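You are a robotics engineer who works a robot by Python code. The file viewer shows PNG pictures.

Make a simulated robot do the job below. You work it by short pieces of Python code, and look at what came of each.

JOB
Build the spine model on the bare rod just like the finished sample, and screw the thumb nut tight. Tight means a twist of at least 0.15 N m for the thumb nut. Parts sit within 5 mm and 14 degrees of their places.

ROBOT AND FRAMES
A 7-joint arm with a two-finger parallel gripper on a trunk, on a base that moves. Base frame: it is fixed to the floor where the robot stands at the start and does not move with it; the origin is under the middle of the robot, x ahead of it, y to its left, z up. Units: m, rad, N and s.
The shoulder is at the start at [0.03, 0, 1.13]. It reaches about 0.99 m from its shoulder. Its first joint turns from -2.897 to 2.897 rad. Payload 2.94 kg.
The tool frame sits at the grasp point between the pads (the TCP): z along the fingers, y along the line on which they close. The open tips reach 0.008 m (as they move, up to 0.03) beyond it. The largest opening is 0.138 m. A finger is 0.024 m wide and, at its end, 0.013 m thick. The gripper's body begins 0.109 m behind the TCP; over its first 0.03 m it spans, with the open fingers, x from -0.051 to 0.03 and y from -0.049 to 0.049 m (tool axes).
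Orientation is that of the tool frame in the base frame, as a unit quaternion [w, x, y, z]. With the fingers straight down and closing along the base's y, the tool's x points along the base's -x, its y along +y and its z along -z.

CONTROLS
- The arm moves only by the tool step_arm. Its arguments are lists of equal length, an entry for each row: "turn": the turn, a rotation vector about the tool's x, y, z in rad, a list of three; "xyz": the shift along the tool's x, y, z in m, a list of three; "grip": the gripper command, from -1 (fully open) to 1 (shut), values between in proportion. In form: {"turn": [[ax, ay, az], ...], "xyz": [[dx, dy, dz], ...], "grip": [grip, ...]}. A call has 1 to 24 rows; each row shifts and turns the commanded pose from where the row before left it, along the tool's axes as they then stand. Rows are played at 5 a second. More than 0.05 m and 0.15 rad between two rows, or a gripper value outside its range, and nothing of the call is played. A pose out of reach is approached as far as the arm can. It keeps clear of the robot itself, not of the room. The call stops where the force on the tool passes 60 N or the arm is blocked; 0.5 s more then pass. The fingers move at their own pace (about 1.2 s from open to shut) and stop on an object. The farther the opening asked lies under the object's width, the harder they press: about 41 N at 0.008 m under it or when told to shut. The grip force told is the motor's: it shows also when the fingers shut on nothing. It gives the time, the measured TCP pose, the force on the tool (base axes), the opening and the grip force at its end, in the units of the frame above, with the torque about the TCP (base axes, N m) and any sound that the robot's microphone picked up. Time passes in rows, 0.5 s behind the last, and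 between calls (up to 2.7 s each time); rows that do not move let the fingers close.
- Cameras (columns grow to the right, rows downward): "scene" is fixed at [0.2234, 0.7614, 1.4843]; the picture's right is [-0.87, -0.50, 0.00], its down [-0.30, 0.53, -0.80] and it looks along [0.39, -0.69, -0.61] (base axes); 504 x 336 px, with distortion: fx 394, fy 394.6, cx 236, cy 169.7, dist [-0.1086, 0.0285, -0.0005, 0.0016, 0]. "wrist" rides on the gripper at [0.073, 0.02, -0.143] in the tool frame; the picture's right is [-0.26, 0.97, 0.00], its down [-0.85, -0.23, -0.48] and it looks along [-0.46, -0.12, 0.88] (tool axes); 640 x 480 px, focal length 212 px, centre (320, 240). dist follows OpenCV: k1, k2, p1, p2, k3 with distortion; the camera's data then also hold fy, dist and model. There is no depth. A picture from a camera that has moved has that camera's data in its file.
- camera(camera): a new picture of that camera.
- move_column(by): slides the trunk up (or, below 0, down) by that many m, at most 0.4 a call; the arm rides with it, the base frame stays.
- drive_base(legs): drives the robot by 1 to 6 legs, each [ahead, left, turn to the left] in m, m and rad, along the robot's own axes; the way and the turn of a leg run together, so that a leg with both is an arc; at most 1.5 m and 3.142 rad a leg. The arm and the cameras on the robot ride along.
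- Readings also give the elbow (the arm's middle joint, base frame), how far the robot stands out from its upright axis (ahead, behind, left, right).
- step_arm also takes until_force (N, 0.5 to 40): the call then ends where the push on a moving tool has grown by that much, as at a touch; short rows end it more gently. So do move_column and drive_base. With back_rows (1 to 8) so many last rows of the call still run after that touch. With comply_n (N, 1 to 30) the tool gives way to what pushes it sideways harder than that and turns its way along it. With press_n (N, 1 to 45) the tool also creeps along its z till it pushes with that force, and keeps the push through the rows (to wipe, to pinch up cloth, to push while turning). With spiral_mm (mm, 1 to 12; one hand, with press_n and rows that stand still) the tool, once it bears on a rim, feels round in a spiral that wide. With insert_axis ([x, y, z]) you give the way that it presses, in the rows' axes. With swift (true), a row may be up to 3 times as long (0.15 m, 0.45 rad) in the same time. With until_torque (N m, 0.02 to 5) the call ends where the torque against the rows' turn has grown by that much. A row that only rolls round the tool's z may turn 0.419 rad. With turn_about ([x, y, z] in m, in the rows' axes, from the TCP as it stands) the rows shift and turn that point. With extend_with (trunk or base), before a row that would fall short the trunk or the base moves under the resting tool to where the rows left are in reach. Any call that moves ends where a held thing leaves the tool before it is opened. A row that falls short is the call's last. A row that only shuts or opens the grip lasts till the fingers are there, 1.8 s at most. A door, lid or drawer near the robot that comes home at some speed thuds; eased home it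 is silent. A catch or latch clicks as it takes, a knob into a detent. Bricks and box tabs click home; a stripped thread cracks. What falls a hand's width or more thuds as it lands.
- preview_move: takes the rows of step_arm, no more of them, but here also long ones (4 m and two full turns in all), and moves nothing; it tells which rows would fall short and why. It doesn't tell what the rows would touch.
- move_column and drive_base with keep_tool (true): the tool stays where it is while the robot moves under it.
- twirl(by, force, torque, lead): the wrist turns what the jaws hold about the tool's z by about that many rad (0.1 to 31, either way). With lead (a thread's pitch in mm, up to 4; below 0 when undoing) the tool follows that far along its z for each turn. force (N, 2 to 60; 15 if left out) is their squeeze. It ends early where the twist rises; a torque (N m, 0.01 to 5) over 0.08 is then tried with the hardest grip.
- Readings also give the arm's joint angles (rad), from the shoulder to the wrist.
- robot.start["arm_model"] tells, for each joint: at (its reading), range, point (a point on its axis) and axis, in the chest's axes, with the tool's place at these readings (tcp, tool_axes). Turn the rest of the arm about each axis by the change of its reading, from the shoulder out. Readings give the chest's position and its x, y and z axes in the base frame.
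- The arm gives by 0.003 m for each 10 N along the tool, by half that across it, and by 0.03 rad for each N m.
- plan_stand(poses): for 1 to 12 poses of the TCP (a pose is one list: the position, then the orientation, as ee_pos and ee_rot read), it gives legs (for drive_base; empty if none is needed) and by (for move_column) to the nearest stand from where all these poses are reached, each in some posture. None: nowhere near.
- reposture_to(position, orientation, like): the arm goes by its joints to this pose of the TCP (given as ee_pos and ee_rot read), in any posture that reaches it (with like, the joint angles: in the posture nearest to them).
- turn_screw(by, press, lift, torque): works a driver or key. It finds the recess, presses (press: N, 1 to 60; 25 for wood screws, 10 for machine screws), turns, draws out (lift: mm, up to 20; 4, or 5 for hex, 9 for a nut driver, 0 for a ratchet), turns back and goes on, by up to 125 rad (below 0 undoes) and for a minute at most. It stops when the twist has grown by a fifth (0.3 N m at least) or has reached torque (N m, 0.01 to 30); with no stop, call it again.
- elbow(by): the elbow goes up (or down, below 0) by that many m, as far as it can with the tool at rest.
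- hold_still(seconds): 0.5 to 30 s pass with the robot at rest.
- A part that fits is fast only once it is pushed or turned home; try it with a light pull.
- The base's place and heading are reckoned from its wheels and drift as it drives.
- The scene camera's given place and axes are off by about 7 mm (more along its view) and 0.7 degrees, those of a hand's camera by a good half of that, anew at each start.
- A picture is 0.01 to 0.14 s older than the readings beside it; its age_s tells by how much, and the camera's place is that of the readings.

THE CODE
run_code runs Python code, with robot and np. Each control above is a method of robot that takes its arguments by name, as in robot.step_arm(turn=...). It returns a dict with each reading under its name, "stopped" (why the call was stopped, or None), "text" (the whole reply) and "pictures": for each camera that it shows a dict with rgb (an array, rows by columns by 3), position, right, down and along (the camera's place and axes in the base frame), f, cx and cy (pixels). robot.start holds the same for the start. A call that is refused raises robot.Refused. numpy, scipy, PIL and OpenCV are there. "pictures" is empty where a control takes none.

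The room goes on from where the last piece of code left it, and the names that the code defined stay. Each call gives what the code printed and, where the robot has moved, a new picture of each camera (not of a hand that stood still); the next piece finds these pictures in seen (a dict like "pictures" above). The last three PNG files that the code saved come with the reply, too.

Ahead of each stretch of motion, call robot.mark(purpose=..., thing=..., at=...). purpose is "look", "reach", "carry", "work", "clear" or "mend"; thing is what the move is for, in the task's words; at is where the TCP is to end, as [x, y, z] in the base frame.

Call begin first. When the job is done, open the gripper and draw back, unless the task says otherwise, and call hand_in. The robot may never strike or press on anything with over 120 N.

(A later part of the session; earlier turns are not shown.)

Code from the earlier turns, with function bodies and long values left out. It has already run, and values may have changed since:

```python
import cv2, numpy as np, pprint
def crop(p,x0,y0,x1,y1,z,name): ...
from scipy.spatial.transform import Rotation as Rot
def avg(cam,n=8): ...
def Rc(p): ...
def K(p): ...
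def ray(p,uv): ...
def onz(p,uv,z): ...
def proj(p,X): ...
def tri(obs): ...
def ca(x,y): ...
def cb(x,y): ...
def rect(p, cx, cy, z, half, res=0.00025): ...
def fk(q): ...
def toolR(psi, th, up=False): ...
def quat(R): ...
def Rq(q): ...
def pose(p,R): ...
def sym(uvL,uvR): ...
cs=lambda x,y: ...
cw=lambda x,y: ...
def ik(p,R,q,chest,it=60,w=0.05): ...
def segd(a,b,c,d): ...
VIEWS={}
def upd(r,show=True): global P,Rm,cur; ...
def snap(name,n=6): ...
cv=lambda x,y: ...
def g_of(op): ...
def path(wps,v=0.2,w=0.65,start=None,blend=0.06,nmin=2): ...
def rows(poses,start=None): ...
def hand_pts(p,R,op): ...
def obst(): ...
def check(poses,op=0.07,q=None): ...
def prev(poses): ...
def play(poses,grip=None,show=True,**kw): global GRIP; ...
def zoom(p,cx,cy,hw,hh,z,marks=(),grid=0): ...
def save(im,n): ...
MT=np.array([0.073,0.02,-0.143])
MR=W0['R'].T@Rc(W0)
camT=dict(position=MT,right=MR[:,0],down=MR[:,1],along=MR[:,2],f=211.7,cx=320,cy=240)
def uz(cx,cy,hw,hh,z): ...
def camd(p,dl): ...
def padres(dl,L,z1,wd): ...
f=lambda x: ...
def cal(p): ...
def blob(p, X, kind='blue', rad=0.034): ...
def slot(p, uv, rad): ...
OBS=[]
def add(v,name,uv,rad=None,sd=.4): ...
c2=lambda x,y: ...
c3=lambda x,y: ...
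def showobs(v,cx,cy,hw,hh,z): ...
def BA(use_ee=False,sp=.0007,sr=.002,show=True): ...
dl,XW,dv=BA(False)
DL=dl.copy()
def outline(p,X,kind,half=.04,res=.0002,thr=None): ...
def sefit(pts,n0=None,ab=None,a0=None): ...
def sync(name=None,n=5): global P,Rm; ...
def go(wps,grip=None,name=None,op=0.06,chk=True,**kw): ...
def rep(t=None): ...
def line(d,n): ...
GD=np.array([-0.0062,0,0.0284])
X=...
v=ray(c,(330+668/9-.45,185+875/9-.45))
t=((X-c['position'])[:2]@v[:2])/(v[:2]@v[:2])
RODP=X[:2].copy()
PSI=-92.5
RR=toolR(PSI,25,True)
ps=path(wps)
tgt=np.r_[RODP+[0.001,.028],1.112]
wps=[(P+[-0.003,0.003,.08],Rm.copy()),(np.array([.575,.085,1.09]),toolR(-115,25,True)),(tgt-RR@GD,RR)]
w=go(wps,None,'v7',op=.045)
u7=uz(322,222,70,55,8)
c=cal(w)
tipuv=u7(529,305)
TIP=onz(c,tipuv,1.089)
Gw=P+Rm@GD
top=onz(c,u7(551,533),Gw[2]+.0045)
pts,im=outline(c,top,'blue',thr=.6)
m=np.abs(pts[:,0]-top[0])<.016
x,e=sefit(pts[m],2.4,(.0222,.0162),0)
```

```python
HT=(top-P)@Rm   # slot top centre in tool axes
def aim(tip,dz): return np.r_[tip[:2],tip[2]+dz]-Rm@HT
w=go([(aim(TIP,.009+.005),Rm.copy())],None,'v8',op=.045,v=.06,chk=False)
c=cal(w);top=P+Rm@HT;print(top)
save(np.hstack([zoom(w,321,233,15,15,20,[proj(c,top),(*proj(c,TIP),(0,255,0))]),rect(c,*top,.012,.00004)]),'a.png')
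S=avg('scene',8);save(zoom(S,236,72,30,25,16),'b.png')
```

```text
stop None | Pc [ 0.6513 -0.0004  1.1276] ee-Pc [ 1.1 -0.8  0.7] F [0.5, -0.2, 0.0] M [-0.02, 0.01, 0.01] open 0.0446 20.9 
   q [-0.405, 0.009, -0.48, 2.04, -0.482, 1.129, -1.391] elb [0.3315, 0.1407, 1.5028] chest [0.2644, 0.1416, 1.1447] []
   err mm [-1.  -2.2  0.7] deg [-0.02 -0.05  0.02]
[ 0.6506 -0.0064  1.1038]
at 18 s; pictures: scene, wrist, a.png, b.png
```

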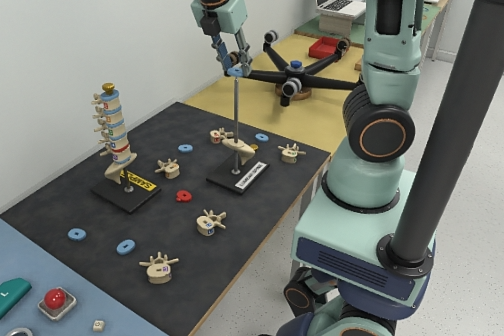

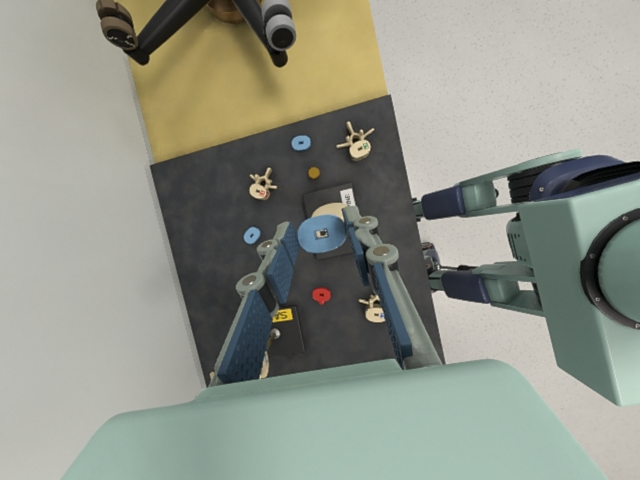

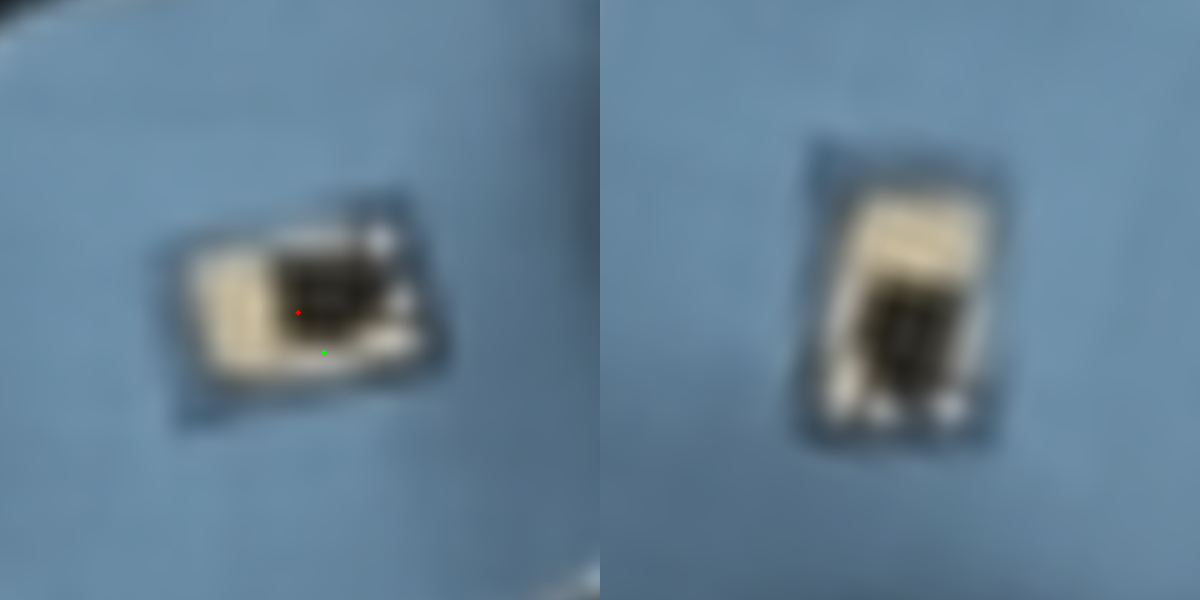

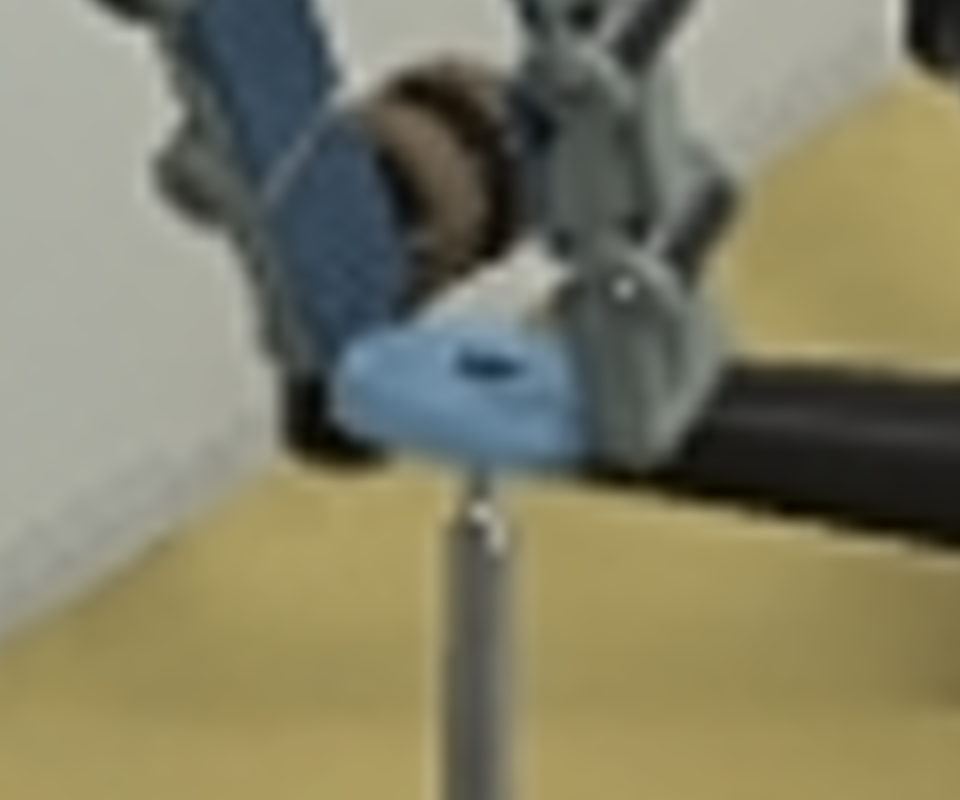

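```python
r=play(line([0,0,-.032],8),show=False,until_force=4);print([l for l in r['text'].split('\n') if 'touch' in l]);w=sync('v9');rep()
c=cal(w);top=P+Rm@HT;print(top)
save(np.hstack([zoom(w,321,233,30,30,10,[proj(c,top)]),rect(c,*top,.012,.00004)]),'a.png')
```

```text
[]
stop None | Pc [0.6499 0.0012 1.0952] ee-Pc [ 1.8 -1.2 -0.2] F [0.0, 0.1, 0.2] M [-0.01, 0.0, -0.01] open 0.0446 20.6 
   q [-0.396, 0.051, -0.48, 2.098, -0.487, 1.038, -1.358] elb [0.3428, 0.1472, 1.5032] chest [0.2645, 0.1416, 1.1447] []
[ 0.6493 -0.0049  1.0714]
at 20 s; pictures: scene, wrist, a.png
```

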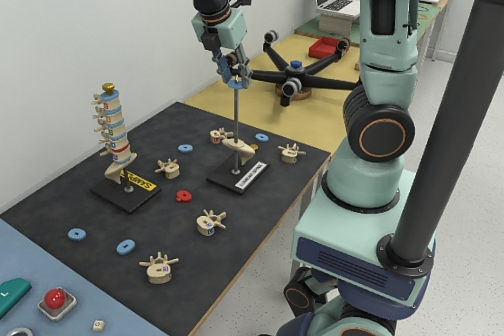

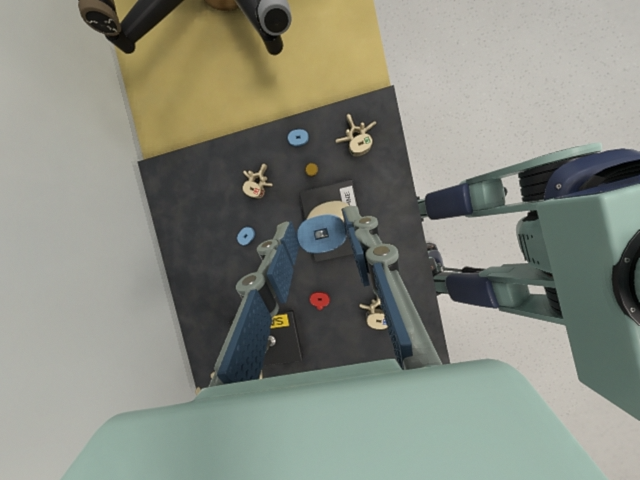

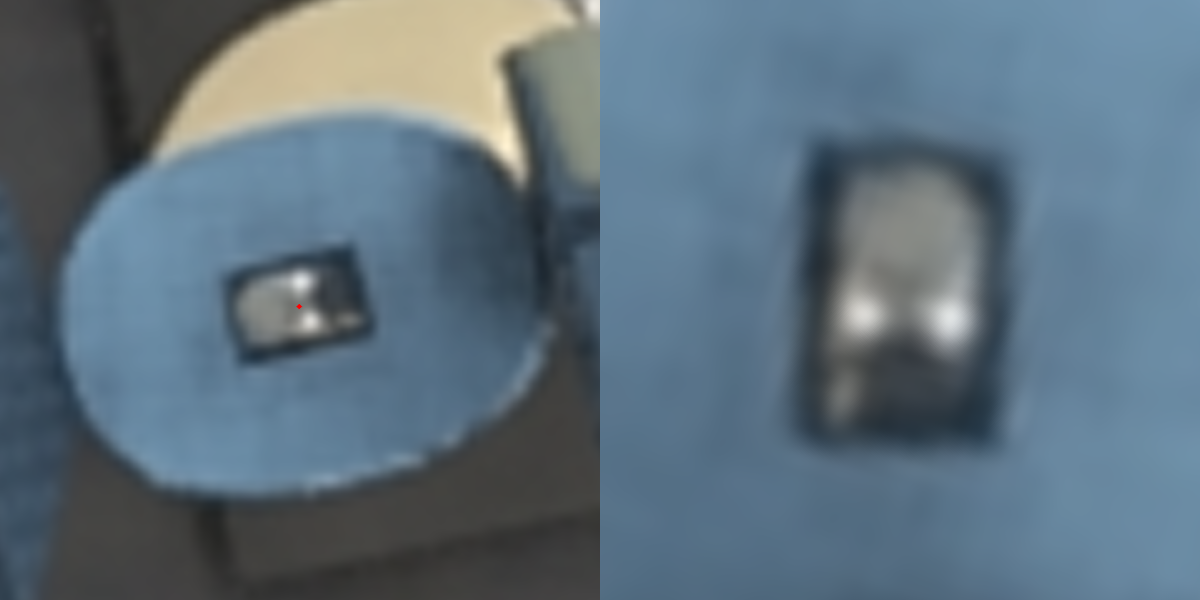

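```python
dz=0.925-top[2];print(dz)
ps=path([(P+[0,0,dz],Rm.copy())],v=.09)
r=play(ps,show=False,comply_n=2.5);w=sync('v10');rep(ps[-1])
c=cal(w);top=P+Rm@HT;print(top,c['position'])
S=avg('scene',6);save(zoom(S,225,105,70,70,7),'b.png')
save(zoom(w,300,240,150,110,4,[proj(c,top)]),'a.png')
```

```text
-0.14635827356340503
stop None | Pc [0.652  0.0004 0.9485] ee-Pc [ 0.9 -1.1  1.9] F [-2.1, 0.0, 0.3] M [-0.03, 0.13, 0.01] open 0.0446 20.6 
   q [-0.347, 0.367, -0.466, 2.25, -0.503, 0.606, -1.197] elb [0.4481, 0.1805, 1.4683] chest [0.2644, 0.1416, 1.1447] []
   err mm [ 2.1 -0.7 -0.4] deg [-0.03  0.08 -0.13]
[ 0.6513 -0.0057  0.9246] [ 0.631  -0.0065  1.1052]
at 22 s; pictures: scene, wrist, b.png, a.png
```

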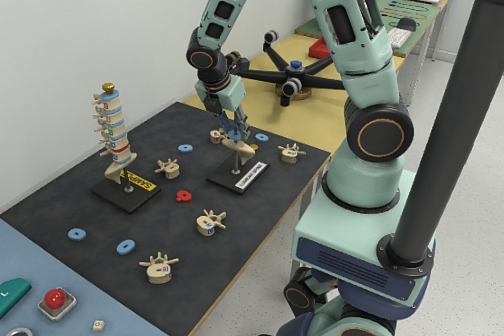

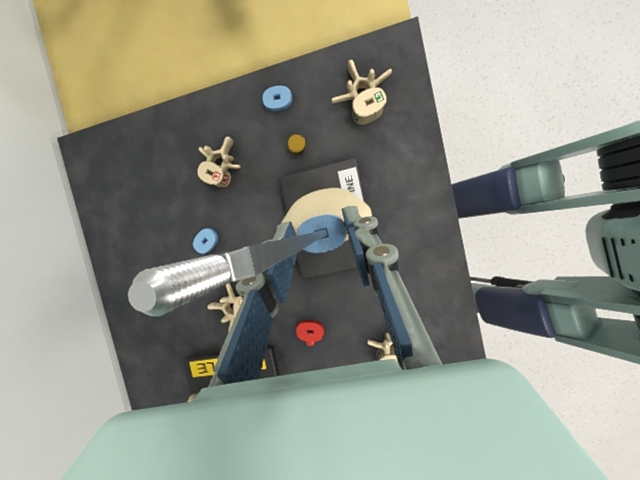

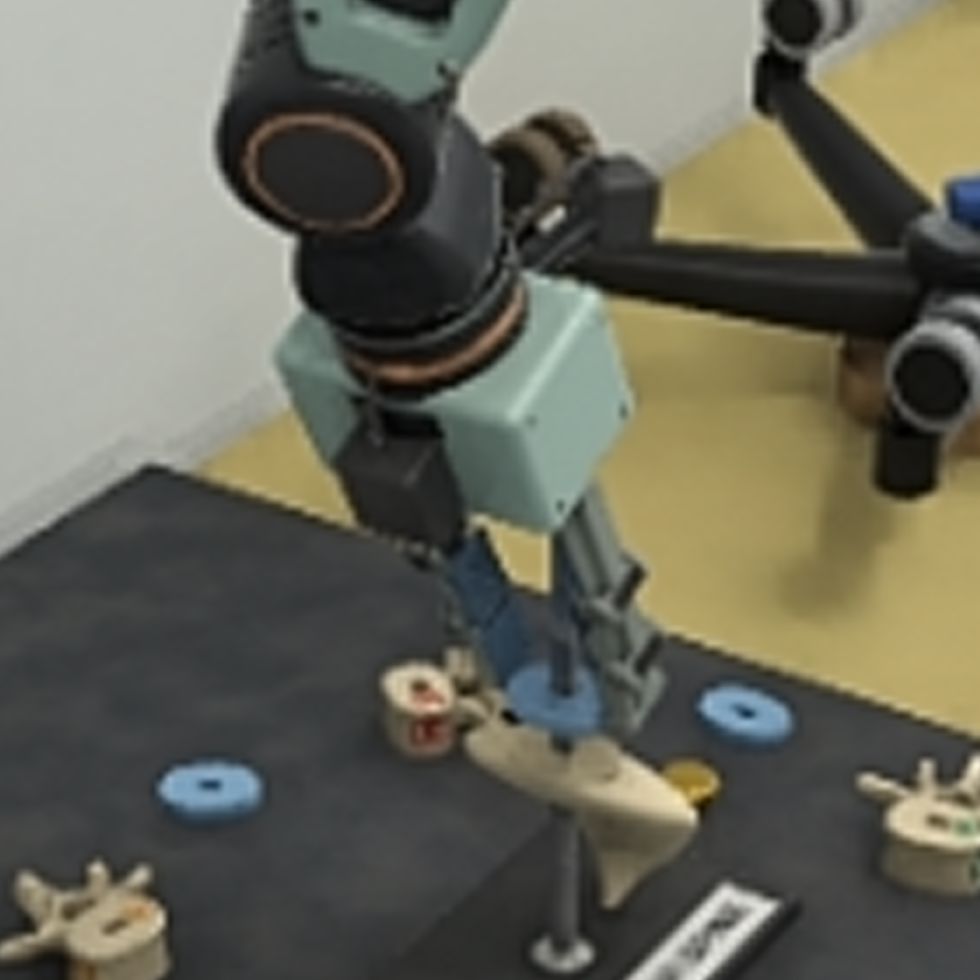

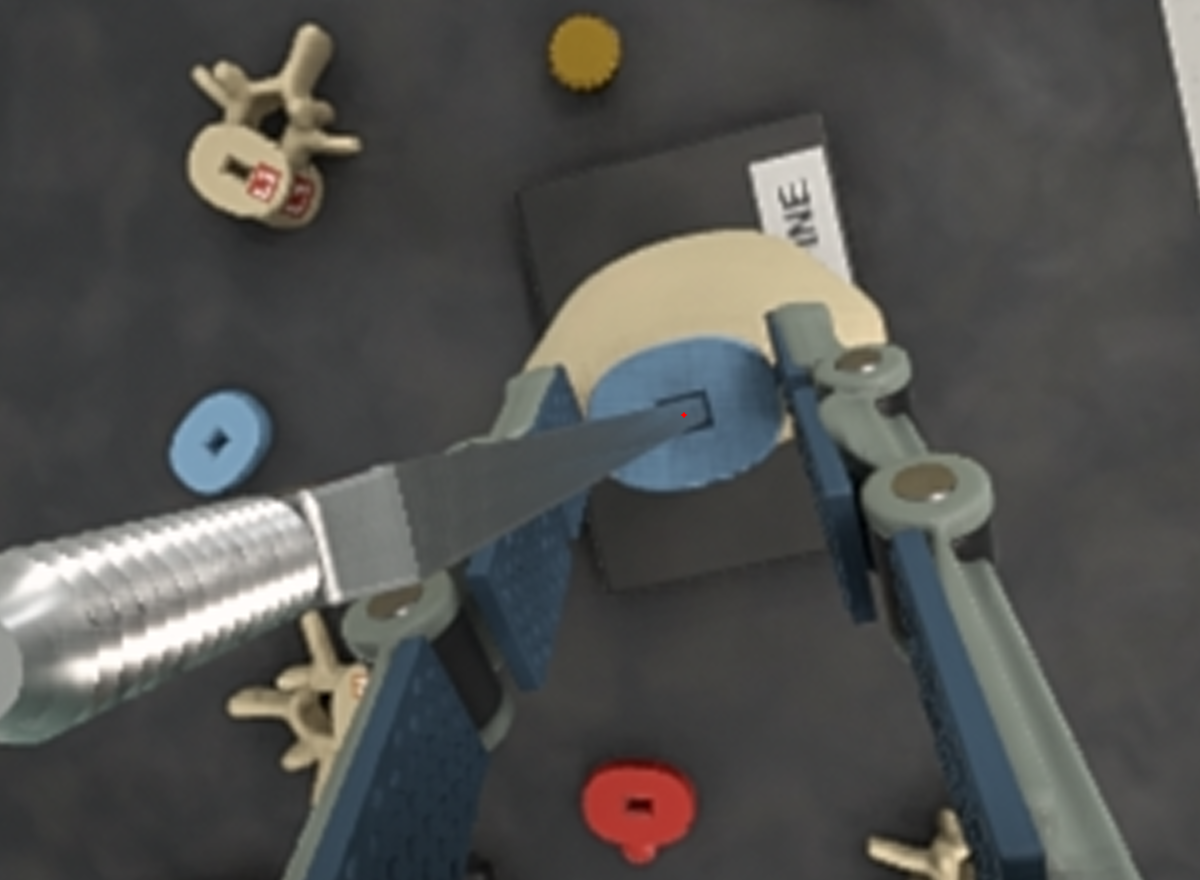

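```python
c=cal(w);v=ray(c,(142.5,297));t=((top-c['position'])[:2]@v[:2])/(v[:2]@v[:2]);print('tip from close view',c['position']+t*v)
for uv in [(229,266),(252,260)]:
    v=ray(c,uv);print([ (c['position']+v*((top[0]-dx-c['position'][0])/v[0])).round(4) for dx in(.0025,.0042)])
save(np.hstack([rect(cal(VIEWS['v2']),*XW['L5'],.06,.0002),rect(cal(VIEWS['v1']),*XW['L5'],.06,.0002)]),'b.png')
robot.mark(purpose='clear',thing='first blue disc',at=list(P-Rm[:,2]*.06))
r=play([(P.copy(),Rm.copy())],g_of(.068),show=False);w=sync('v11');rep()
save(zoom(w,320,235,60,45,8),'a.png')
RL=toolR(-58,25,True);GV=np.array([.002,0,.020]);tg=np.r_[XW['L5'][:2],.799]
wps=[(P-Rm[:,2]*.06+[0,.02,0],Rm.copy()),(np.array([.635,.22,.98]),toolR(-78,25,True)),(tg-RL@GV+[0,0,.06],RL)]
ps=path(wps);check(ps,.07);prev(ps)
```

```text
tip from close view [ 0.6513 -0.0053  1.0873]
[array([ 0.6488, -0.0055,  1.0758]), array([ 0.6471, -0.0056,  1.0786])]
[array([ 0.6488, -0.0052,  1.0681]), array([ 0.6471, -0.0053,  1.0717])]
stop None | Pc [0.6536 0.0008 0.9489] ee-Pc [ 0.1  0.  -0.1] F [0.3, 0.2, 0.9] M [-0.02, 0.02, -0.02] open 0.0677 0.1 
   q [-0.347, 0.367, -0.464, 2.246, -0.501, 0.607, -1.199] elb [0.4497, 0.1774, 1.4678] chest [0.2645, 0.1416, 1.1447] []
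rows 14 hand clear (np.float64(0.007), 0, 21, 'rod') forearm clear (np.float64(0.103), 0, 'rod') ikerr 0.0000 q end [-0.88  0.62  0.04  2.04 -0.66  0.76 -0.67]
every row is in reach
at 23 s; pictures: scene, wrist, b.png, a.png
```

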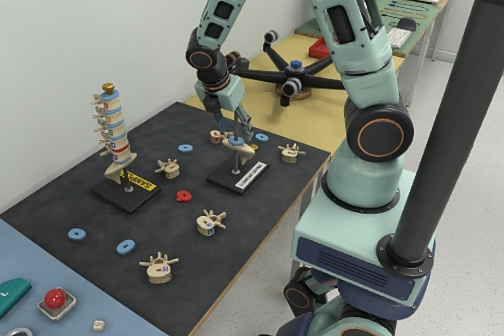

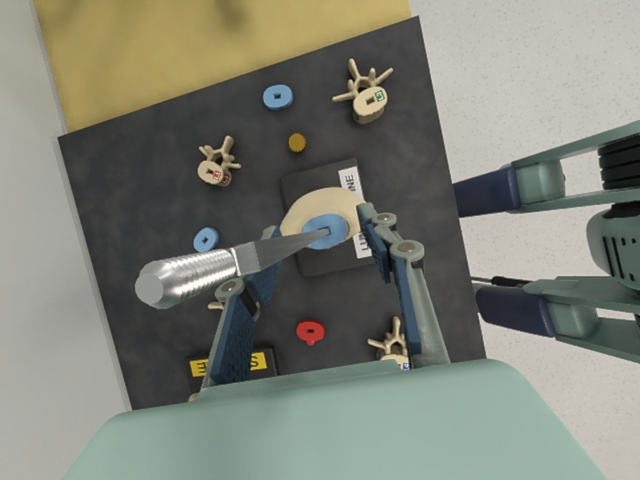

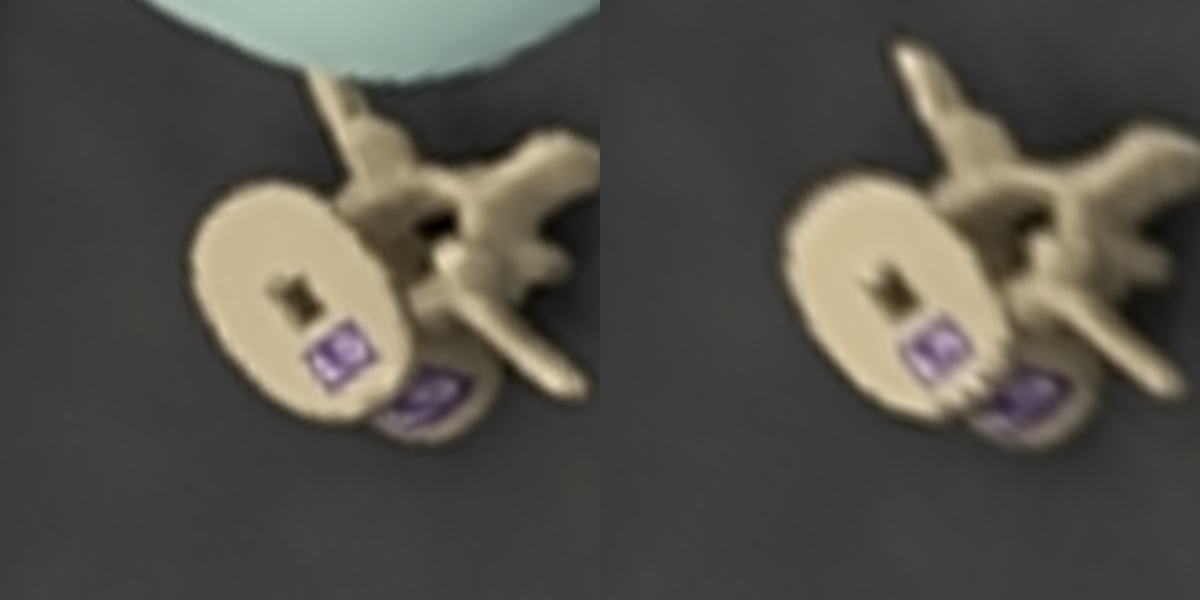

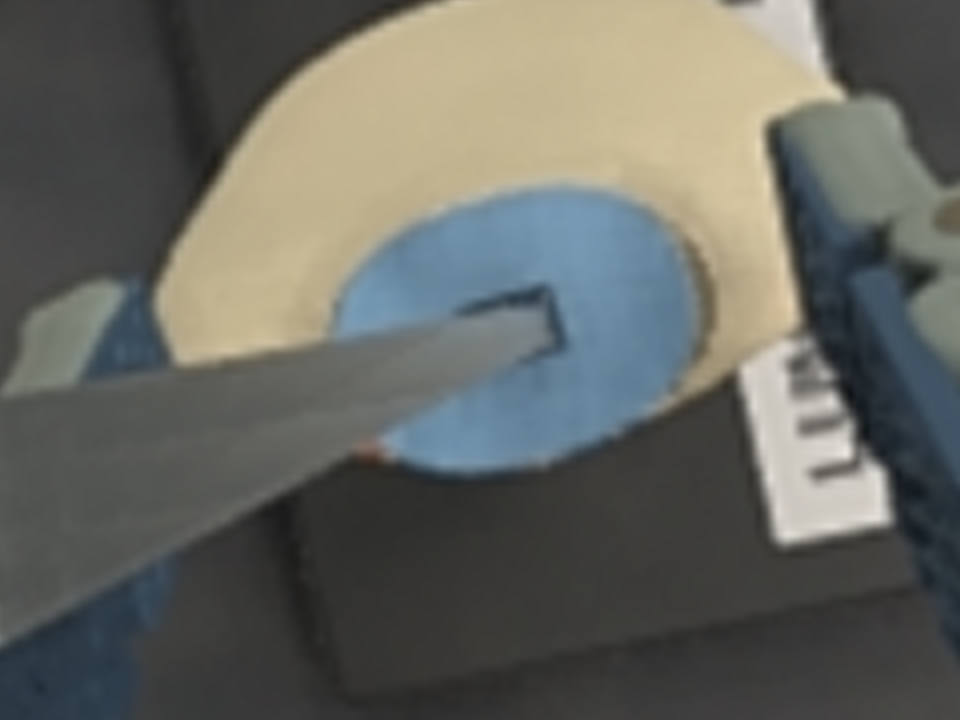

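```python
robot.mark(purpose='reach',thing='vertebra L5',at=[0.62,0.38,0.817])
RL=toolR(-57,25,True)
wps=[(P-Rm[:,2]*.06+[0,.02,0],Rm.copy()),(np.array([.635,.22,.98]),toolR(-78,25,True)),(tg-RL@GV+[0,0,.055],RL)]
w=go(wps,g_of(.074),'v12',op=.07);c=cal(w)
u=slot(w,proj(c,XW['L5']+[0,0,.002]),9);X=onz(c,u,.807);print(X);add('v12','L5',u)
print(tri([(cal(VIEWS[o[0]]),o[2]) for o in OBS if o[1]=='L5']))
save(rect(c,*X,.07,.00015),'a.png')
```

```text
rows 14 hand clear (np.float64(0.007), 0, 21, 'rod') forearm clear (np.float64(0.103), 0, 'rod') ikerr 0.0000 q end [-0.88  0.63  0.04  2.04 -0.67  0.74 -0.67]
stop None | Pc [0.6168 0.3842 0.8718] ee-Pc [ 0.4 -0.4  1.5] F [1.3, -1.0, 0.7] M [0.02, 0.0, -0.01] open 0.0736 0.0 
   q [-0.99, 0.63, -0.077, 2.047, -0.588, 0.712, -0.728] elb [0.4259, 0.3392, 1.4139] chest [0.2646, 0.1417, 1.1445] []
   err mm [-1.1 -1.   0.5] deg [-0.4  -0.16 -0.11]
[0.6232 0.3791 0.807 ]
(array([0.6242, 0.3791, 0.8029]), [array([-0.3,  0.1]), array([ 0.1, -0.6]), array([0.4, 0.4]), array([-0.5, -0.3])])
at 26 s; pictures: scene, wrist, a.png
```

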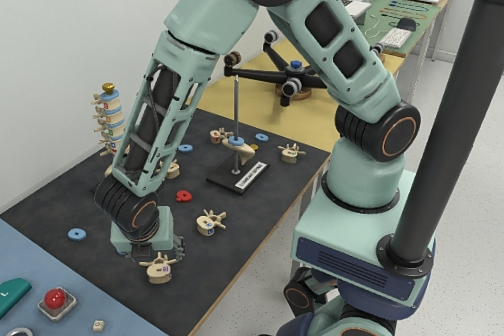

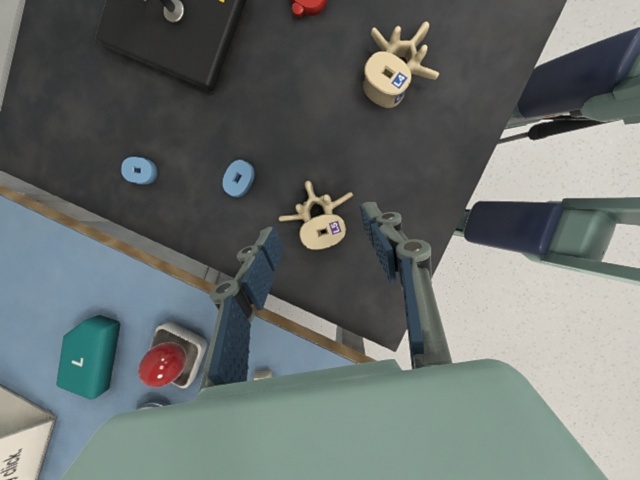

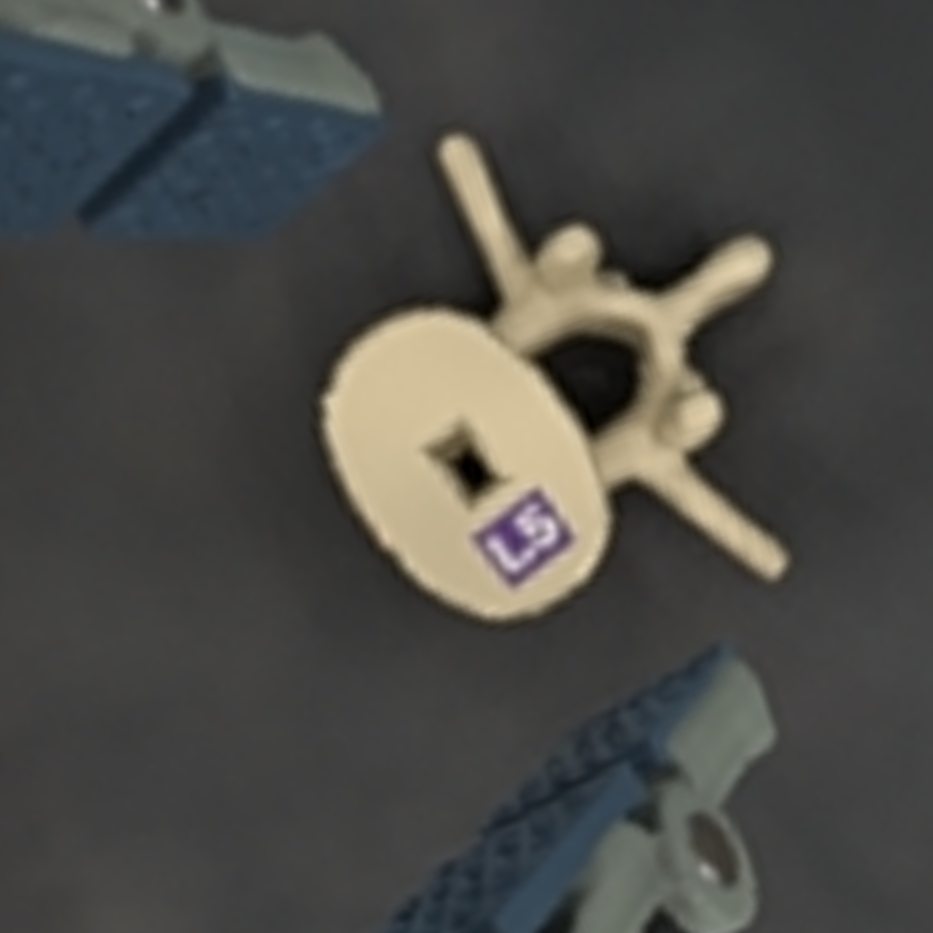

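```python
RL=toolR(-53,25,True);X=onz(c,proj(c,X+[.0003,-.0002,0]),.805);tg=np.r_[X[:2],.7985]
ps=path([(tg-RL@GV,RL)],v=.1);ps+=[ps[-1]]*2
r=play(ps,[g_of(.074)]*(len(ps)-2)+[g_of(.043)]*2,show=False);w=sync('v13');rep(ps[-1]);c=cal(w)
top=P+Rm@GV;top[2]+=.0065
save(rect(c,*top,.06,.00012),'a.png');print(top)
```

```text
stop None | Pc [0.6166 0.388  0.8163] ee-Pc [ 1.3  0.1 -0.6] F [0.5, 0.1, -0.4] M [0.03, -0.04, 0.03] open 0.05 24.2 
   q [-1.019, 0.761, -0.106, 2.046, -0.674, 0.565, -0.668] elb [0.4428, 0.3709, 1.3835] chest [0.2645, 0.1416, 1.1445] []
   err mm [-0.9  0.7  0.6] deg [0.41 0.11 0.13]
[0.6228 0.3799 0.8055]
at 29 s; pictures: scene, wrist, a.png
```

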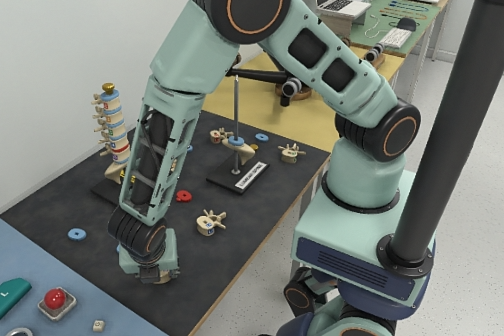

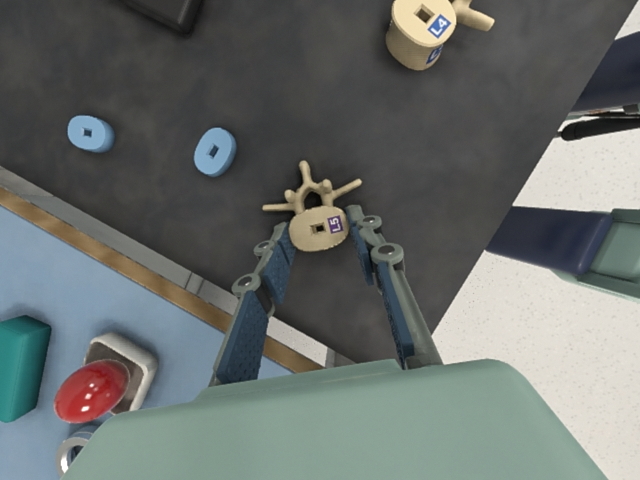

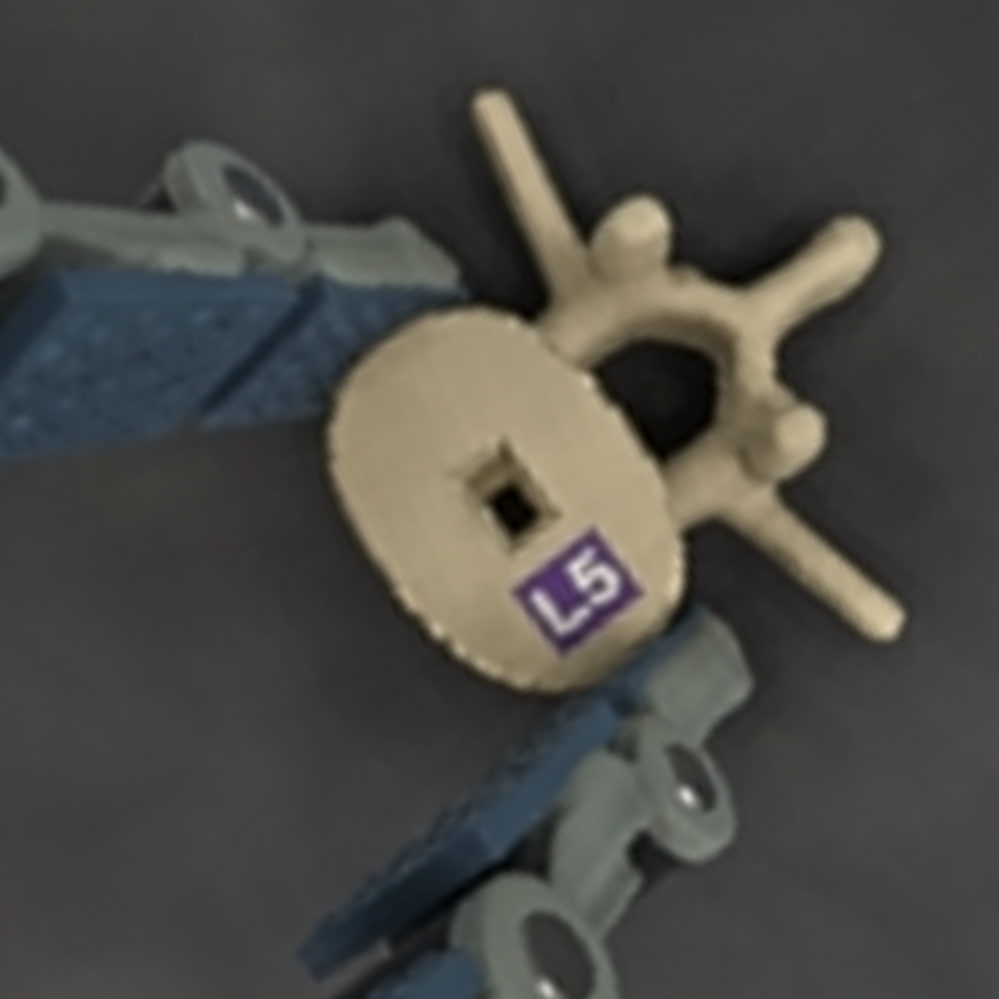

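```python
VARP=.0007**2;VARR=.0015**2;PRED=None
_play=play
def play(poses,grip=None,show=False,**kw):
    global PRED
    p0=P.copy();R0=Rm.copy();r=_play(poses,grip,show,**kw)
    ok=r['stopped'] is None and 'a touch' not in r['text'] and not any(k in kw for k in('comply_n','press_n'))
    dist=np.linalg.norm(poses[-1][0]-p0);ang=Rot.from_matrix(poses[-1][1]@R0.T).magnitude()
    PRED=(poses[-1][0],poses[-1][1],VARP+(.0002+.004*dist)**2,VARR+(.0003+.008*dist+.003*ang)**2) if ok else None
    return r
def sync(name=None,n=5):
    global P,Rm,VARP,VARR,PRED
    p=avg('wrist',n if name else 1)
    pe=np.array(cur['ee_pos']);Re=Rq(cur['ee_rot']);p['P']=pe;p['R']=Re
    U,_,Vt=np.linalg.svd(Rc(p)@MR.T);Rk=U@Vt;pk=np.array(p['position'])-Rk@MT;p['Pc']=pk;p['Rc']=Rk
    ps=[pe,pk];Rs=[Re,Rk];wp=[1/.0011**2]*2;wr=[1/.0025**2,1/.002**2]
    if PRED is not None: ps.append(PRED[0]);Rs.append(PRED[1]);wp.append(1/PRED[2]);wr.append(1/PRED[3])
    P=np.average(ps,0,wp);Rm=Rot.from_matrix(np.array(Rs)).mean(wr).as_matrix();VARP=1/sum(wp);VARR=1/sum(wr);PRED=None
    p['position']=P+Rm@MT;p['right'],p['down'],p['along']=(Rm@MR).T;p['Pf']=P.copy();p['Rf']=Rm.copy()
    if name: VIEWS[name]=p
    return p
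def rxy(X,half,res): return lambda u,v:np.array([X[0]+half-v*res,X[1]+half-u*res,X[2]])
def Rz(d): return Rot.from_euler('z',d,degrees=True).as_matrix()
top=rxy(top,.06,.00012)(506.5,495.5);HT=(top-P)@Rm;print(HT)
RR=Rz(PSI-(-52.8))@Rm
TIP=np.array([.6512,-.0059,1.0875]);RODP=TIP[:2].copy();STACK=.908
robot.mark(purpose='carry',thing='vertebra L5',at=[0.652,0.0,0.945])
end=TIP+[0,0,.026+.008]-RR@HT
wps=[(P+[0,0,.07],Rm.copy()),(np.array([.645,.13,1.15]),Rz(8)@RR),(end+[0,.02,.008],RR),(end,RR)]
w=go(wps,None,'v14',op=.05,blend=.04);c=cal(w);top=P+Rm@HT;print(top)
save(np.hstack([rect(c,*top,.06,.0002),rect(c,*top,.012,.00004)]),'a.png')
```

```text
[0.0056 0.     0.0145]
rows 17 hand clear (np.float64(0.021), 16, 0, 'rod') forearm clear (np.float64(0.249), 16, 'rod') ikerr 0.0000 q end [-0.22 -0.   -0.28  2.03 -0.48  1.14 -1.38]
stop None | Pc [0.6514 0.0059 1.1311] ee-Pc [-0.5 -0.3  0.4] F [-0.3, 0.5, -0.4] M [0.01, 0.0, -0.01] open 0.05 24.4 
   q [-0.405, -0.005, -0.463, 2.037, -0.476, 1.14, -1.377] elb [0.3301, 0.1375, 1.5035] chest [0.266, 0.1414, 1.1446] []
   err mm [-0.3  0.7 -1.3] deg [ 0.13 -0.21  0.08]
[ 0.6509 -0.0052  1.1202]
at 33 s; pictures: scene, wrist, a.png
```

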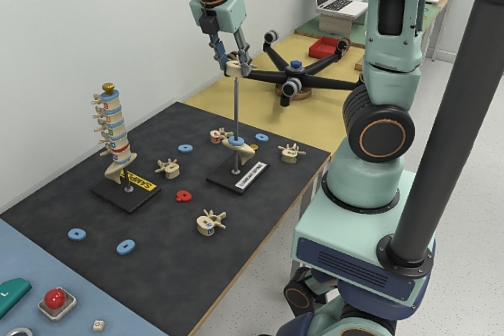

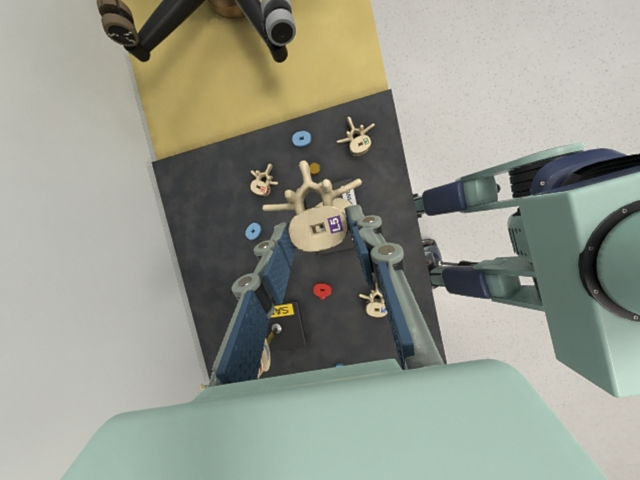

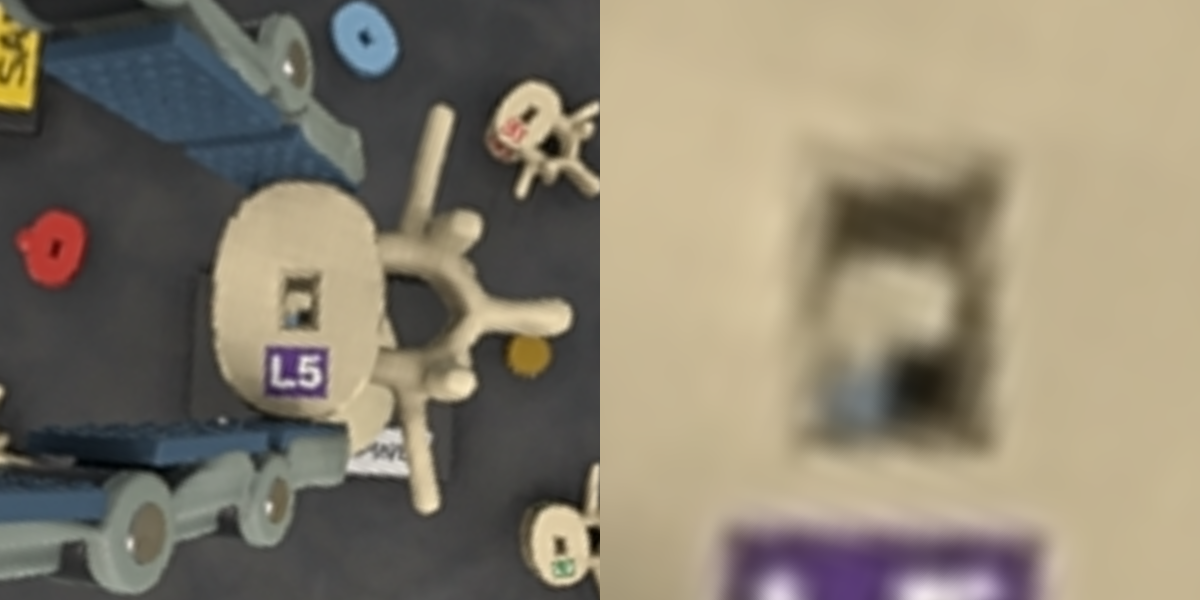

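```python
def studat(c,top,u,v): return onz(c,proj(c,rxy(top,.012,.00004)(u,v)),TIP[2])
s=studat(c,top,340,398);d=s-top;print('stud',s,'offset',d*1e3)
def thread(d,depth,gap):
    # shift over the stud while dropping half the gap, then go down guarded
    a=P+[d[0],d[1],-gap*.4];n=int(np.ceil(depth/.004))
    ps=[(a,Rm.copy())]+[(a+[0,0,-depth*(i+1)/n],Rm.copy()) for i in range(n)]
    r=play(ps,until_force=4);print([l for l in r['text'].split('\n') if 'touch' in l]);w=sync('t');rep(ps[-1]);return w
w=thread(d,.042,.007);c=cal(w);top=P+Rm@HT;print(top)
save(np.hstack([rect(c,*top,.06,.0002),rect(c,*top,.012,.00004)]),'a.png')
```

```text
stud [ 0.6507 -0.0075  1.0875] offset [ -0.2121  -2.3515 -32.6822]
[]
stop stopped in row 9: the force on the tool changed by as much as was asked; the commanded pose now lies on the row's line, as far along as the tool got | Pc [0.6525 0.004  1.1063] ee-Pc [ 0.1 -1.5 -0.2] F [1.2, 3.6, 0.7] M [0.12, -0.01, -0.01] open 0.05 23.9 
   q [-0.389, 0.026, -0.466, 2.084, -0.476, 1.063, -1.365] elb [0.3393, 0.142, 1.5034] chest [0.2661, 0.1417, 1.1446] []
   err mm [ 1.3  0.5 20. ] deg [0.08 0.08 0.07]
[ 0.652  -0.0071  1.0954]
at 35 s; pictures: scene, wrist, a.png
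```

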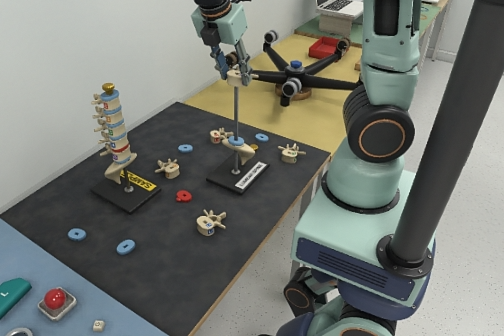

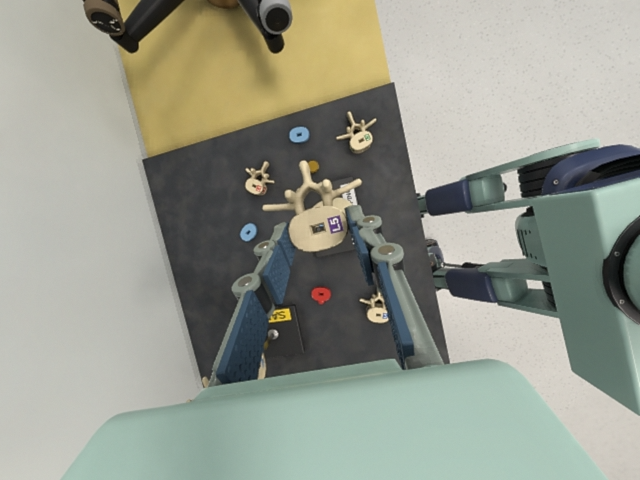

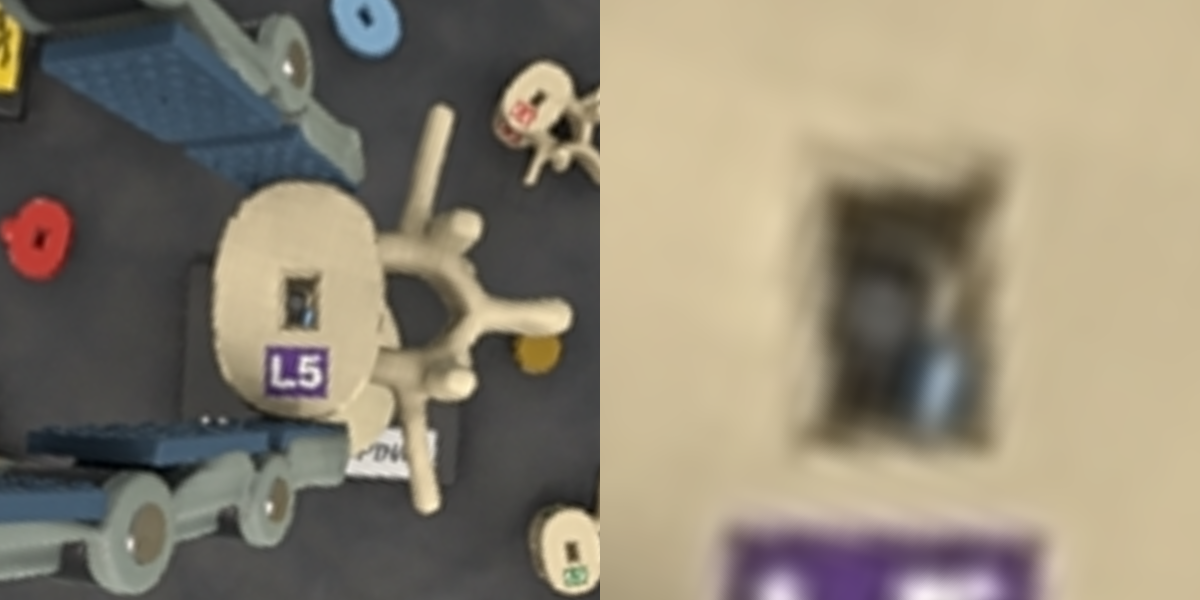

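```python
ps=path([(P+[0,.0013,-.004],Rm.copy())],v=.03)[-1:]
ps+=path([(ps[0][0]+[0,0,.956-top[2]+.004],Rm.copy())],v=.09,start=ps[0])
r=play(ps,comply_n=2);w=sync();rep(ps[-1])
if not r['stopped']:
    r=play(line([0,0,-.024],8),until_force=3);w=sync('v15');rep();c=cal(w);top=P+Rm@HT;print(top,c['position'])
S=avg('scene',6);save(zoom(S,225,105,70,70,7),'b.png')
```

```text
stop None | Pc [0.6522 0.0035 0.9665] ee-Pc [-0.2 -0.3 -0. ] F [-2.4, 3.5, 0.7] M [0.02, 0.01, -0.02] open 0.05 24.9 
   q [-0.344, 0.305, -0.456, 2.248, -0.499, 0.649, -1.215] elb [0.4283, 0.1709, 1.4799] chest [0.2659, 0.1417, 1.1446] []
   err mm [-0.3 -1.8 -0.4] deg [-0.07  0.01 -0.14]
stop stopped in row 8: the force on the tool changed by as much as was asked; the commanded pose now lies on the row's line, as far along as the tool got | Pc [0.653  0.0044 0.9491] ee-Pc [ 0.3 -0.2  0.5] F [-0.6, 2.2, -2.3] M [0.04, 0.04, -0.07] open 0.05 24.3 
   q [-0.337, 0.356, -0.452, 2.26, -0.504, 0.593, -1.192] elb [0.4461, 0.1805, 1.4705] chest [0.2661, 0.1417, 1.1446] []
[ 0.6525 -0.0067  0.9383] [ 0.6299 -0.0046  1.1055]
at 40 s; pictures: scene, wrist, b.png
```

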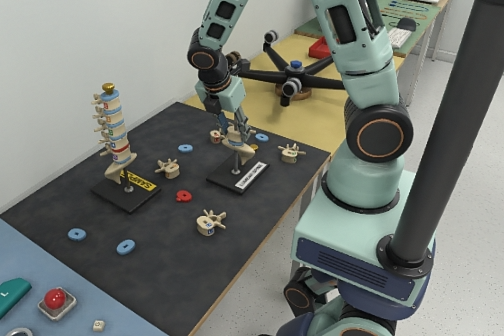

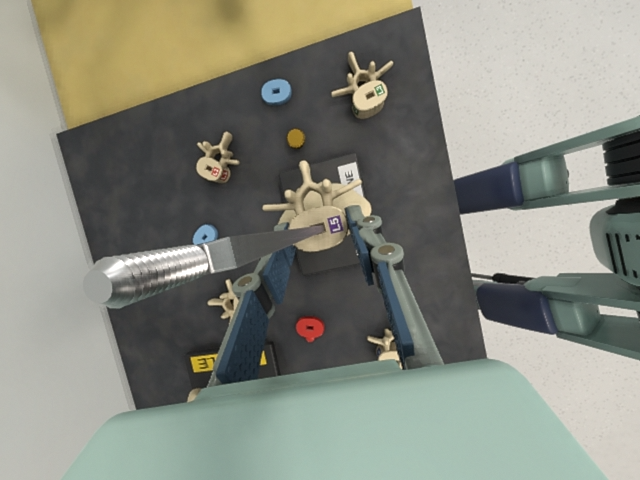

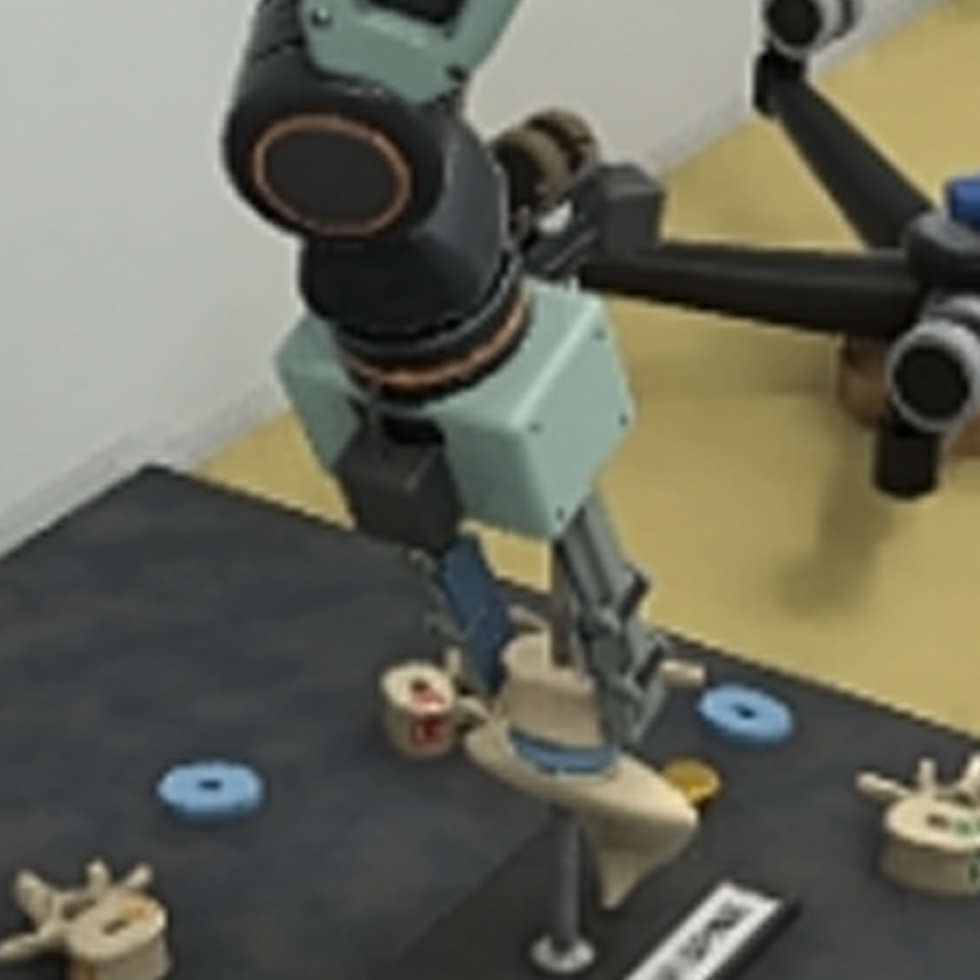

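```python
robot.mark(purpose='clear',thing='vertebra L5',at=list(P-Rm[:,2]*.06))
r=play([(P.copy(),Rm.copy())],g_of(.07));w=sync('v16');rep();c=cal(w);STACK=.937
u=slot(w,(310,328),5);X=onz(c,u,.788);print(X);XW['red']=X
save(np.hstack([rect(c,*X,.04,.00013),rect(cal(VIEWS['v11']),*X,.04,.00013)]),'a.png')
save(zoom(w,320,215,70,50,8),'b.png')
Rr=toolR(-110,25,True);tg=np.r_[X[:2],.7835]
wps=[(P-Rm[:,2]*.05+[0,.025,0],Rm.copy()),(np.array([.71,.13,.96]),toolR(-105,25,True)),(tg-Rr@GD+[0,0,.04],Rr)]
ps=path(wps);q=check(ps,.066);check([(tg-Rr@GD,Rr)],.06,q)
st=(tg-Rr@GD,Rr);R2=toolR(87.5,25,True)
wps2=[(st[0]+[-.01,0,.12],Rr),(np.array([.69,.10,1.12]),toolR(-150,25,True)),(np.array([.66,.03,1.17]),toolR(150,25,True)),(TIP+[0,0,.02]-R2@GD,R2)]
ps2=path(wps2,start=st);q=check(ps2,.045,q);check([(np.r_[TIP[:2],.943]-R2@GD,R2)],.06,q)
prev(ps+[st]+ps2)
```

```text
stop None | Pc [0.6527 0.0033 0.9488] ee-Pc [-0.2 -1.  -0.7] F [-0.6, 0.9, -0.5] M [-0.02, -0.02, 0.01] open 0.0696 0.0 
   q [-0.333, 0.356, -0.452, 2.257, -0.503, 0.592, -1.196] elb [0.4478, 0.1742, 1.4716] chest [0.2661, 0.1414, 1.1446] []
[0.7279 0.1379 0.788 ]
rows 10 hand clear (np.float64(0.002), 0, 5, 'stack') forearm clear (np.float64(0.019), 9, 'sample') ikerr 0.0000 q end [-0.35  0.78 -0.16  1.83 -0.35  0.82 -0.72]
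rows 1 hand clear (np.float64(0.021), 0, 13, 'sample') forearm clear (np.float64(0.019), 0, 'sample') ikerr 0.0000 q end [-0.35  0.87 -0.15  1.81 -0.36  0.76 -0.69]
rows 28 hand clear (np.float64(0.021), 0, 13, 'sample') forearm clear (np.float64(0.02), 0, 'sample') ikerr 0.0000 q end [ 0.46  0.21 -0.22  1.78  0.39  1.45  0.82]
rows 1 hand clear (np.float64(0.008), 0, 10, 'rod') forearm clear (np.float64(0.11), 0, 'rod') ikerr 0.0000 q end [ 0.51  0.44 -0.18  1.98  0.49  1.06  0.62]
every row is in reach
at 41 s; pictures: scene, wrist, a.png, b.png
```

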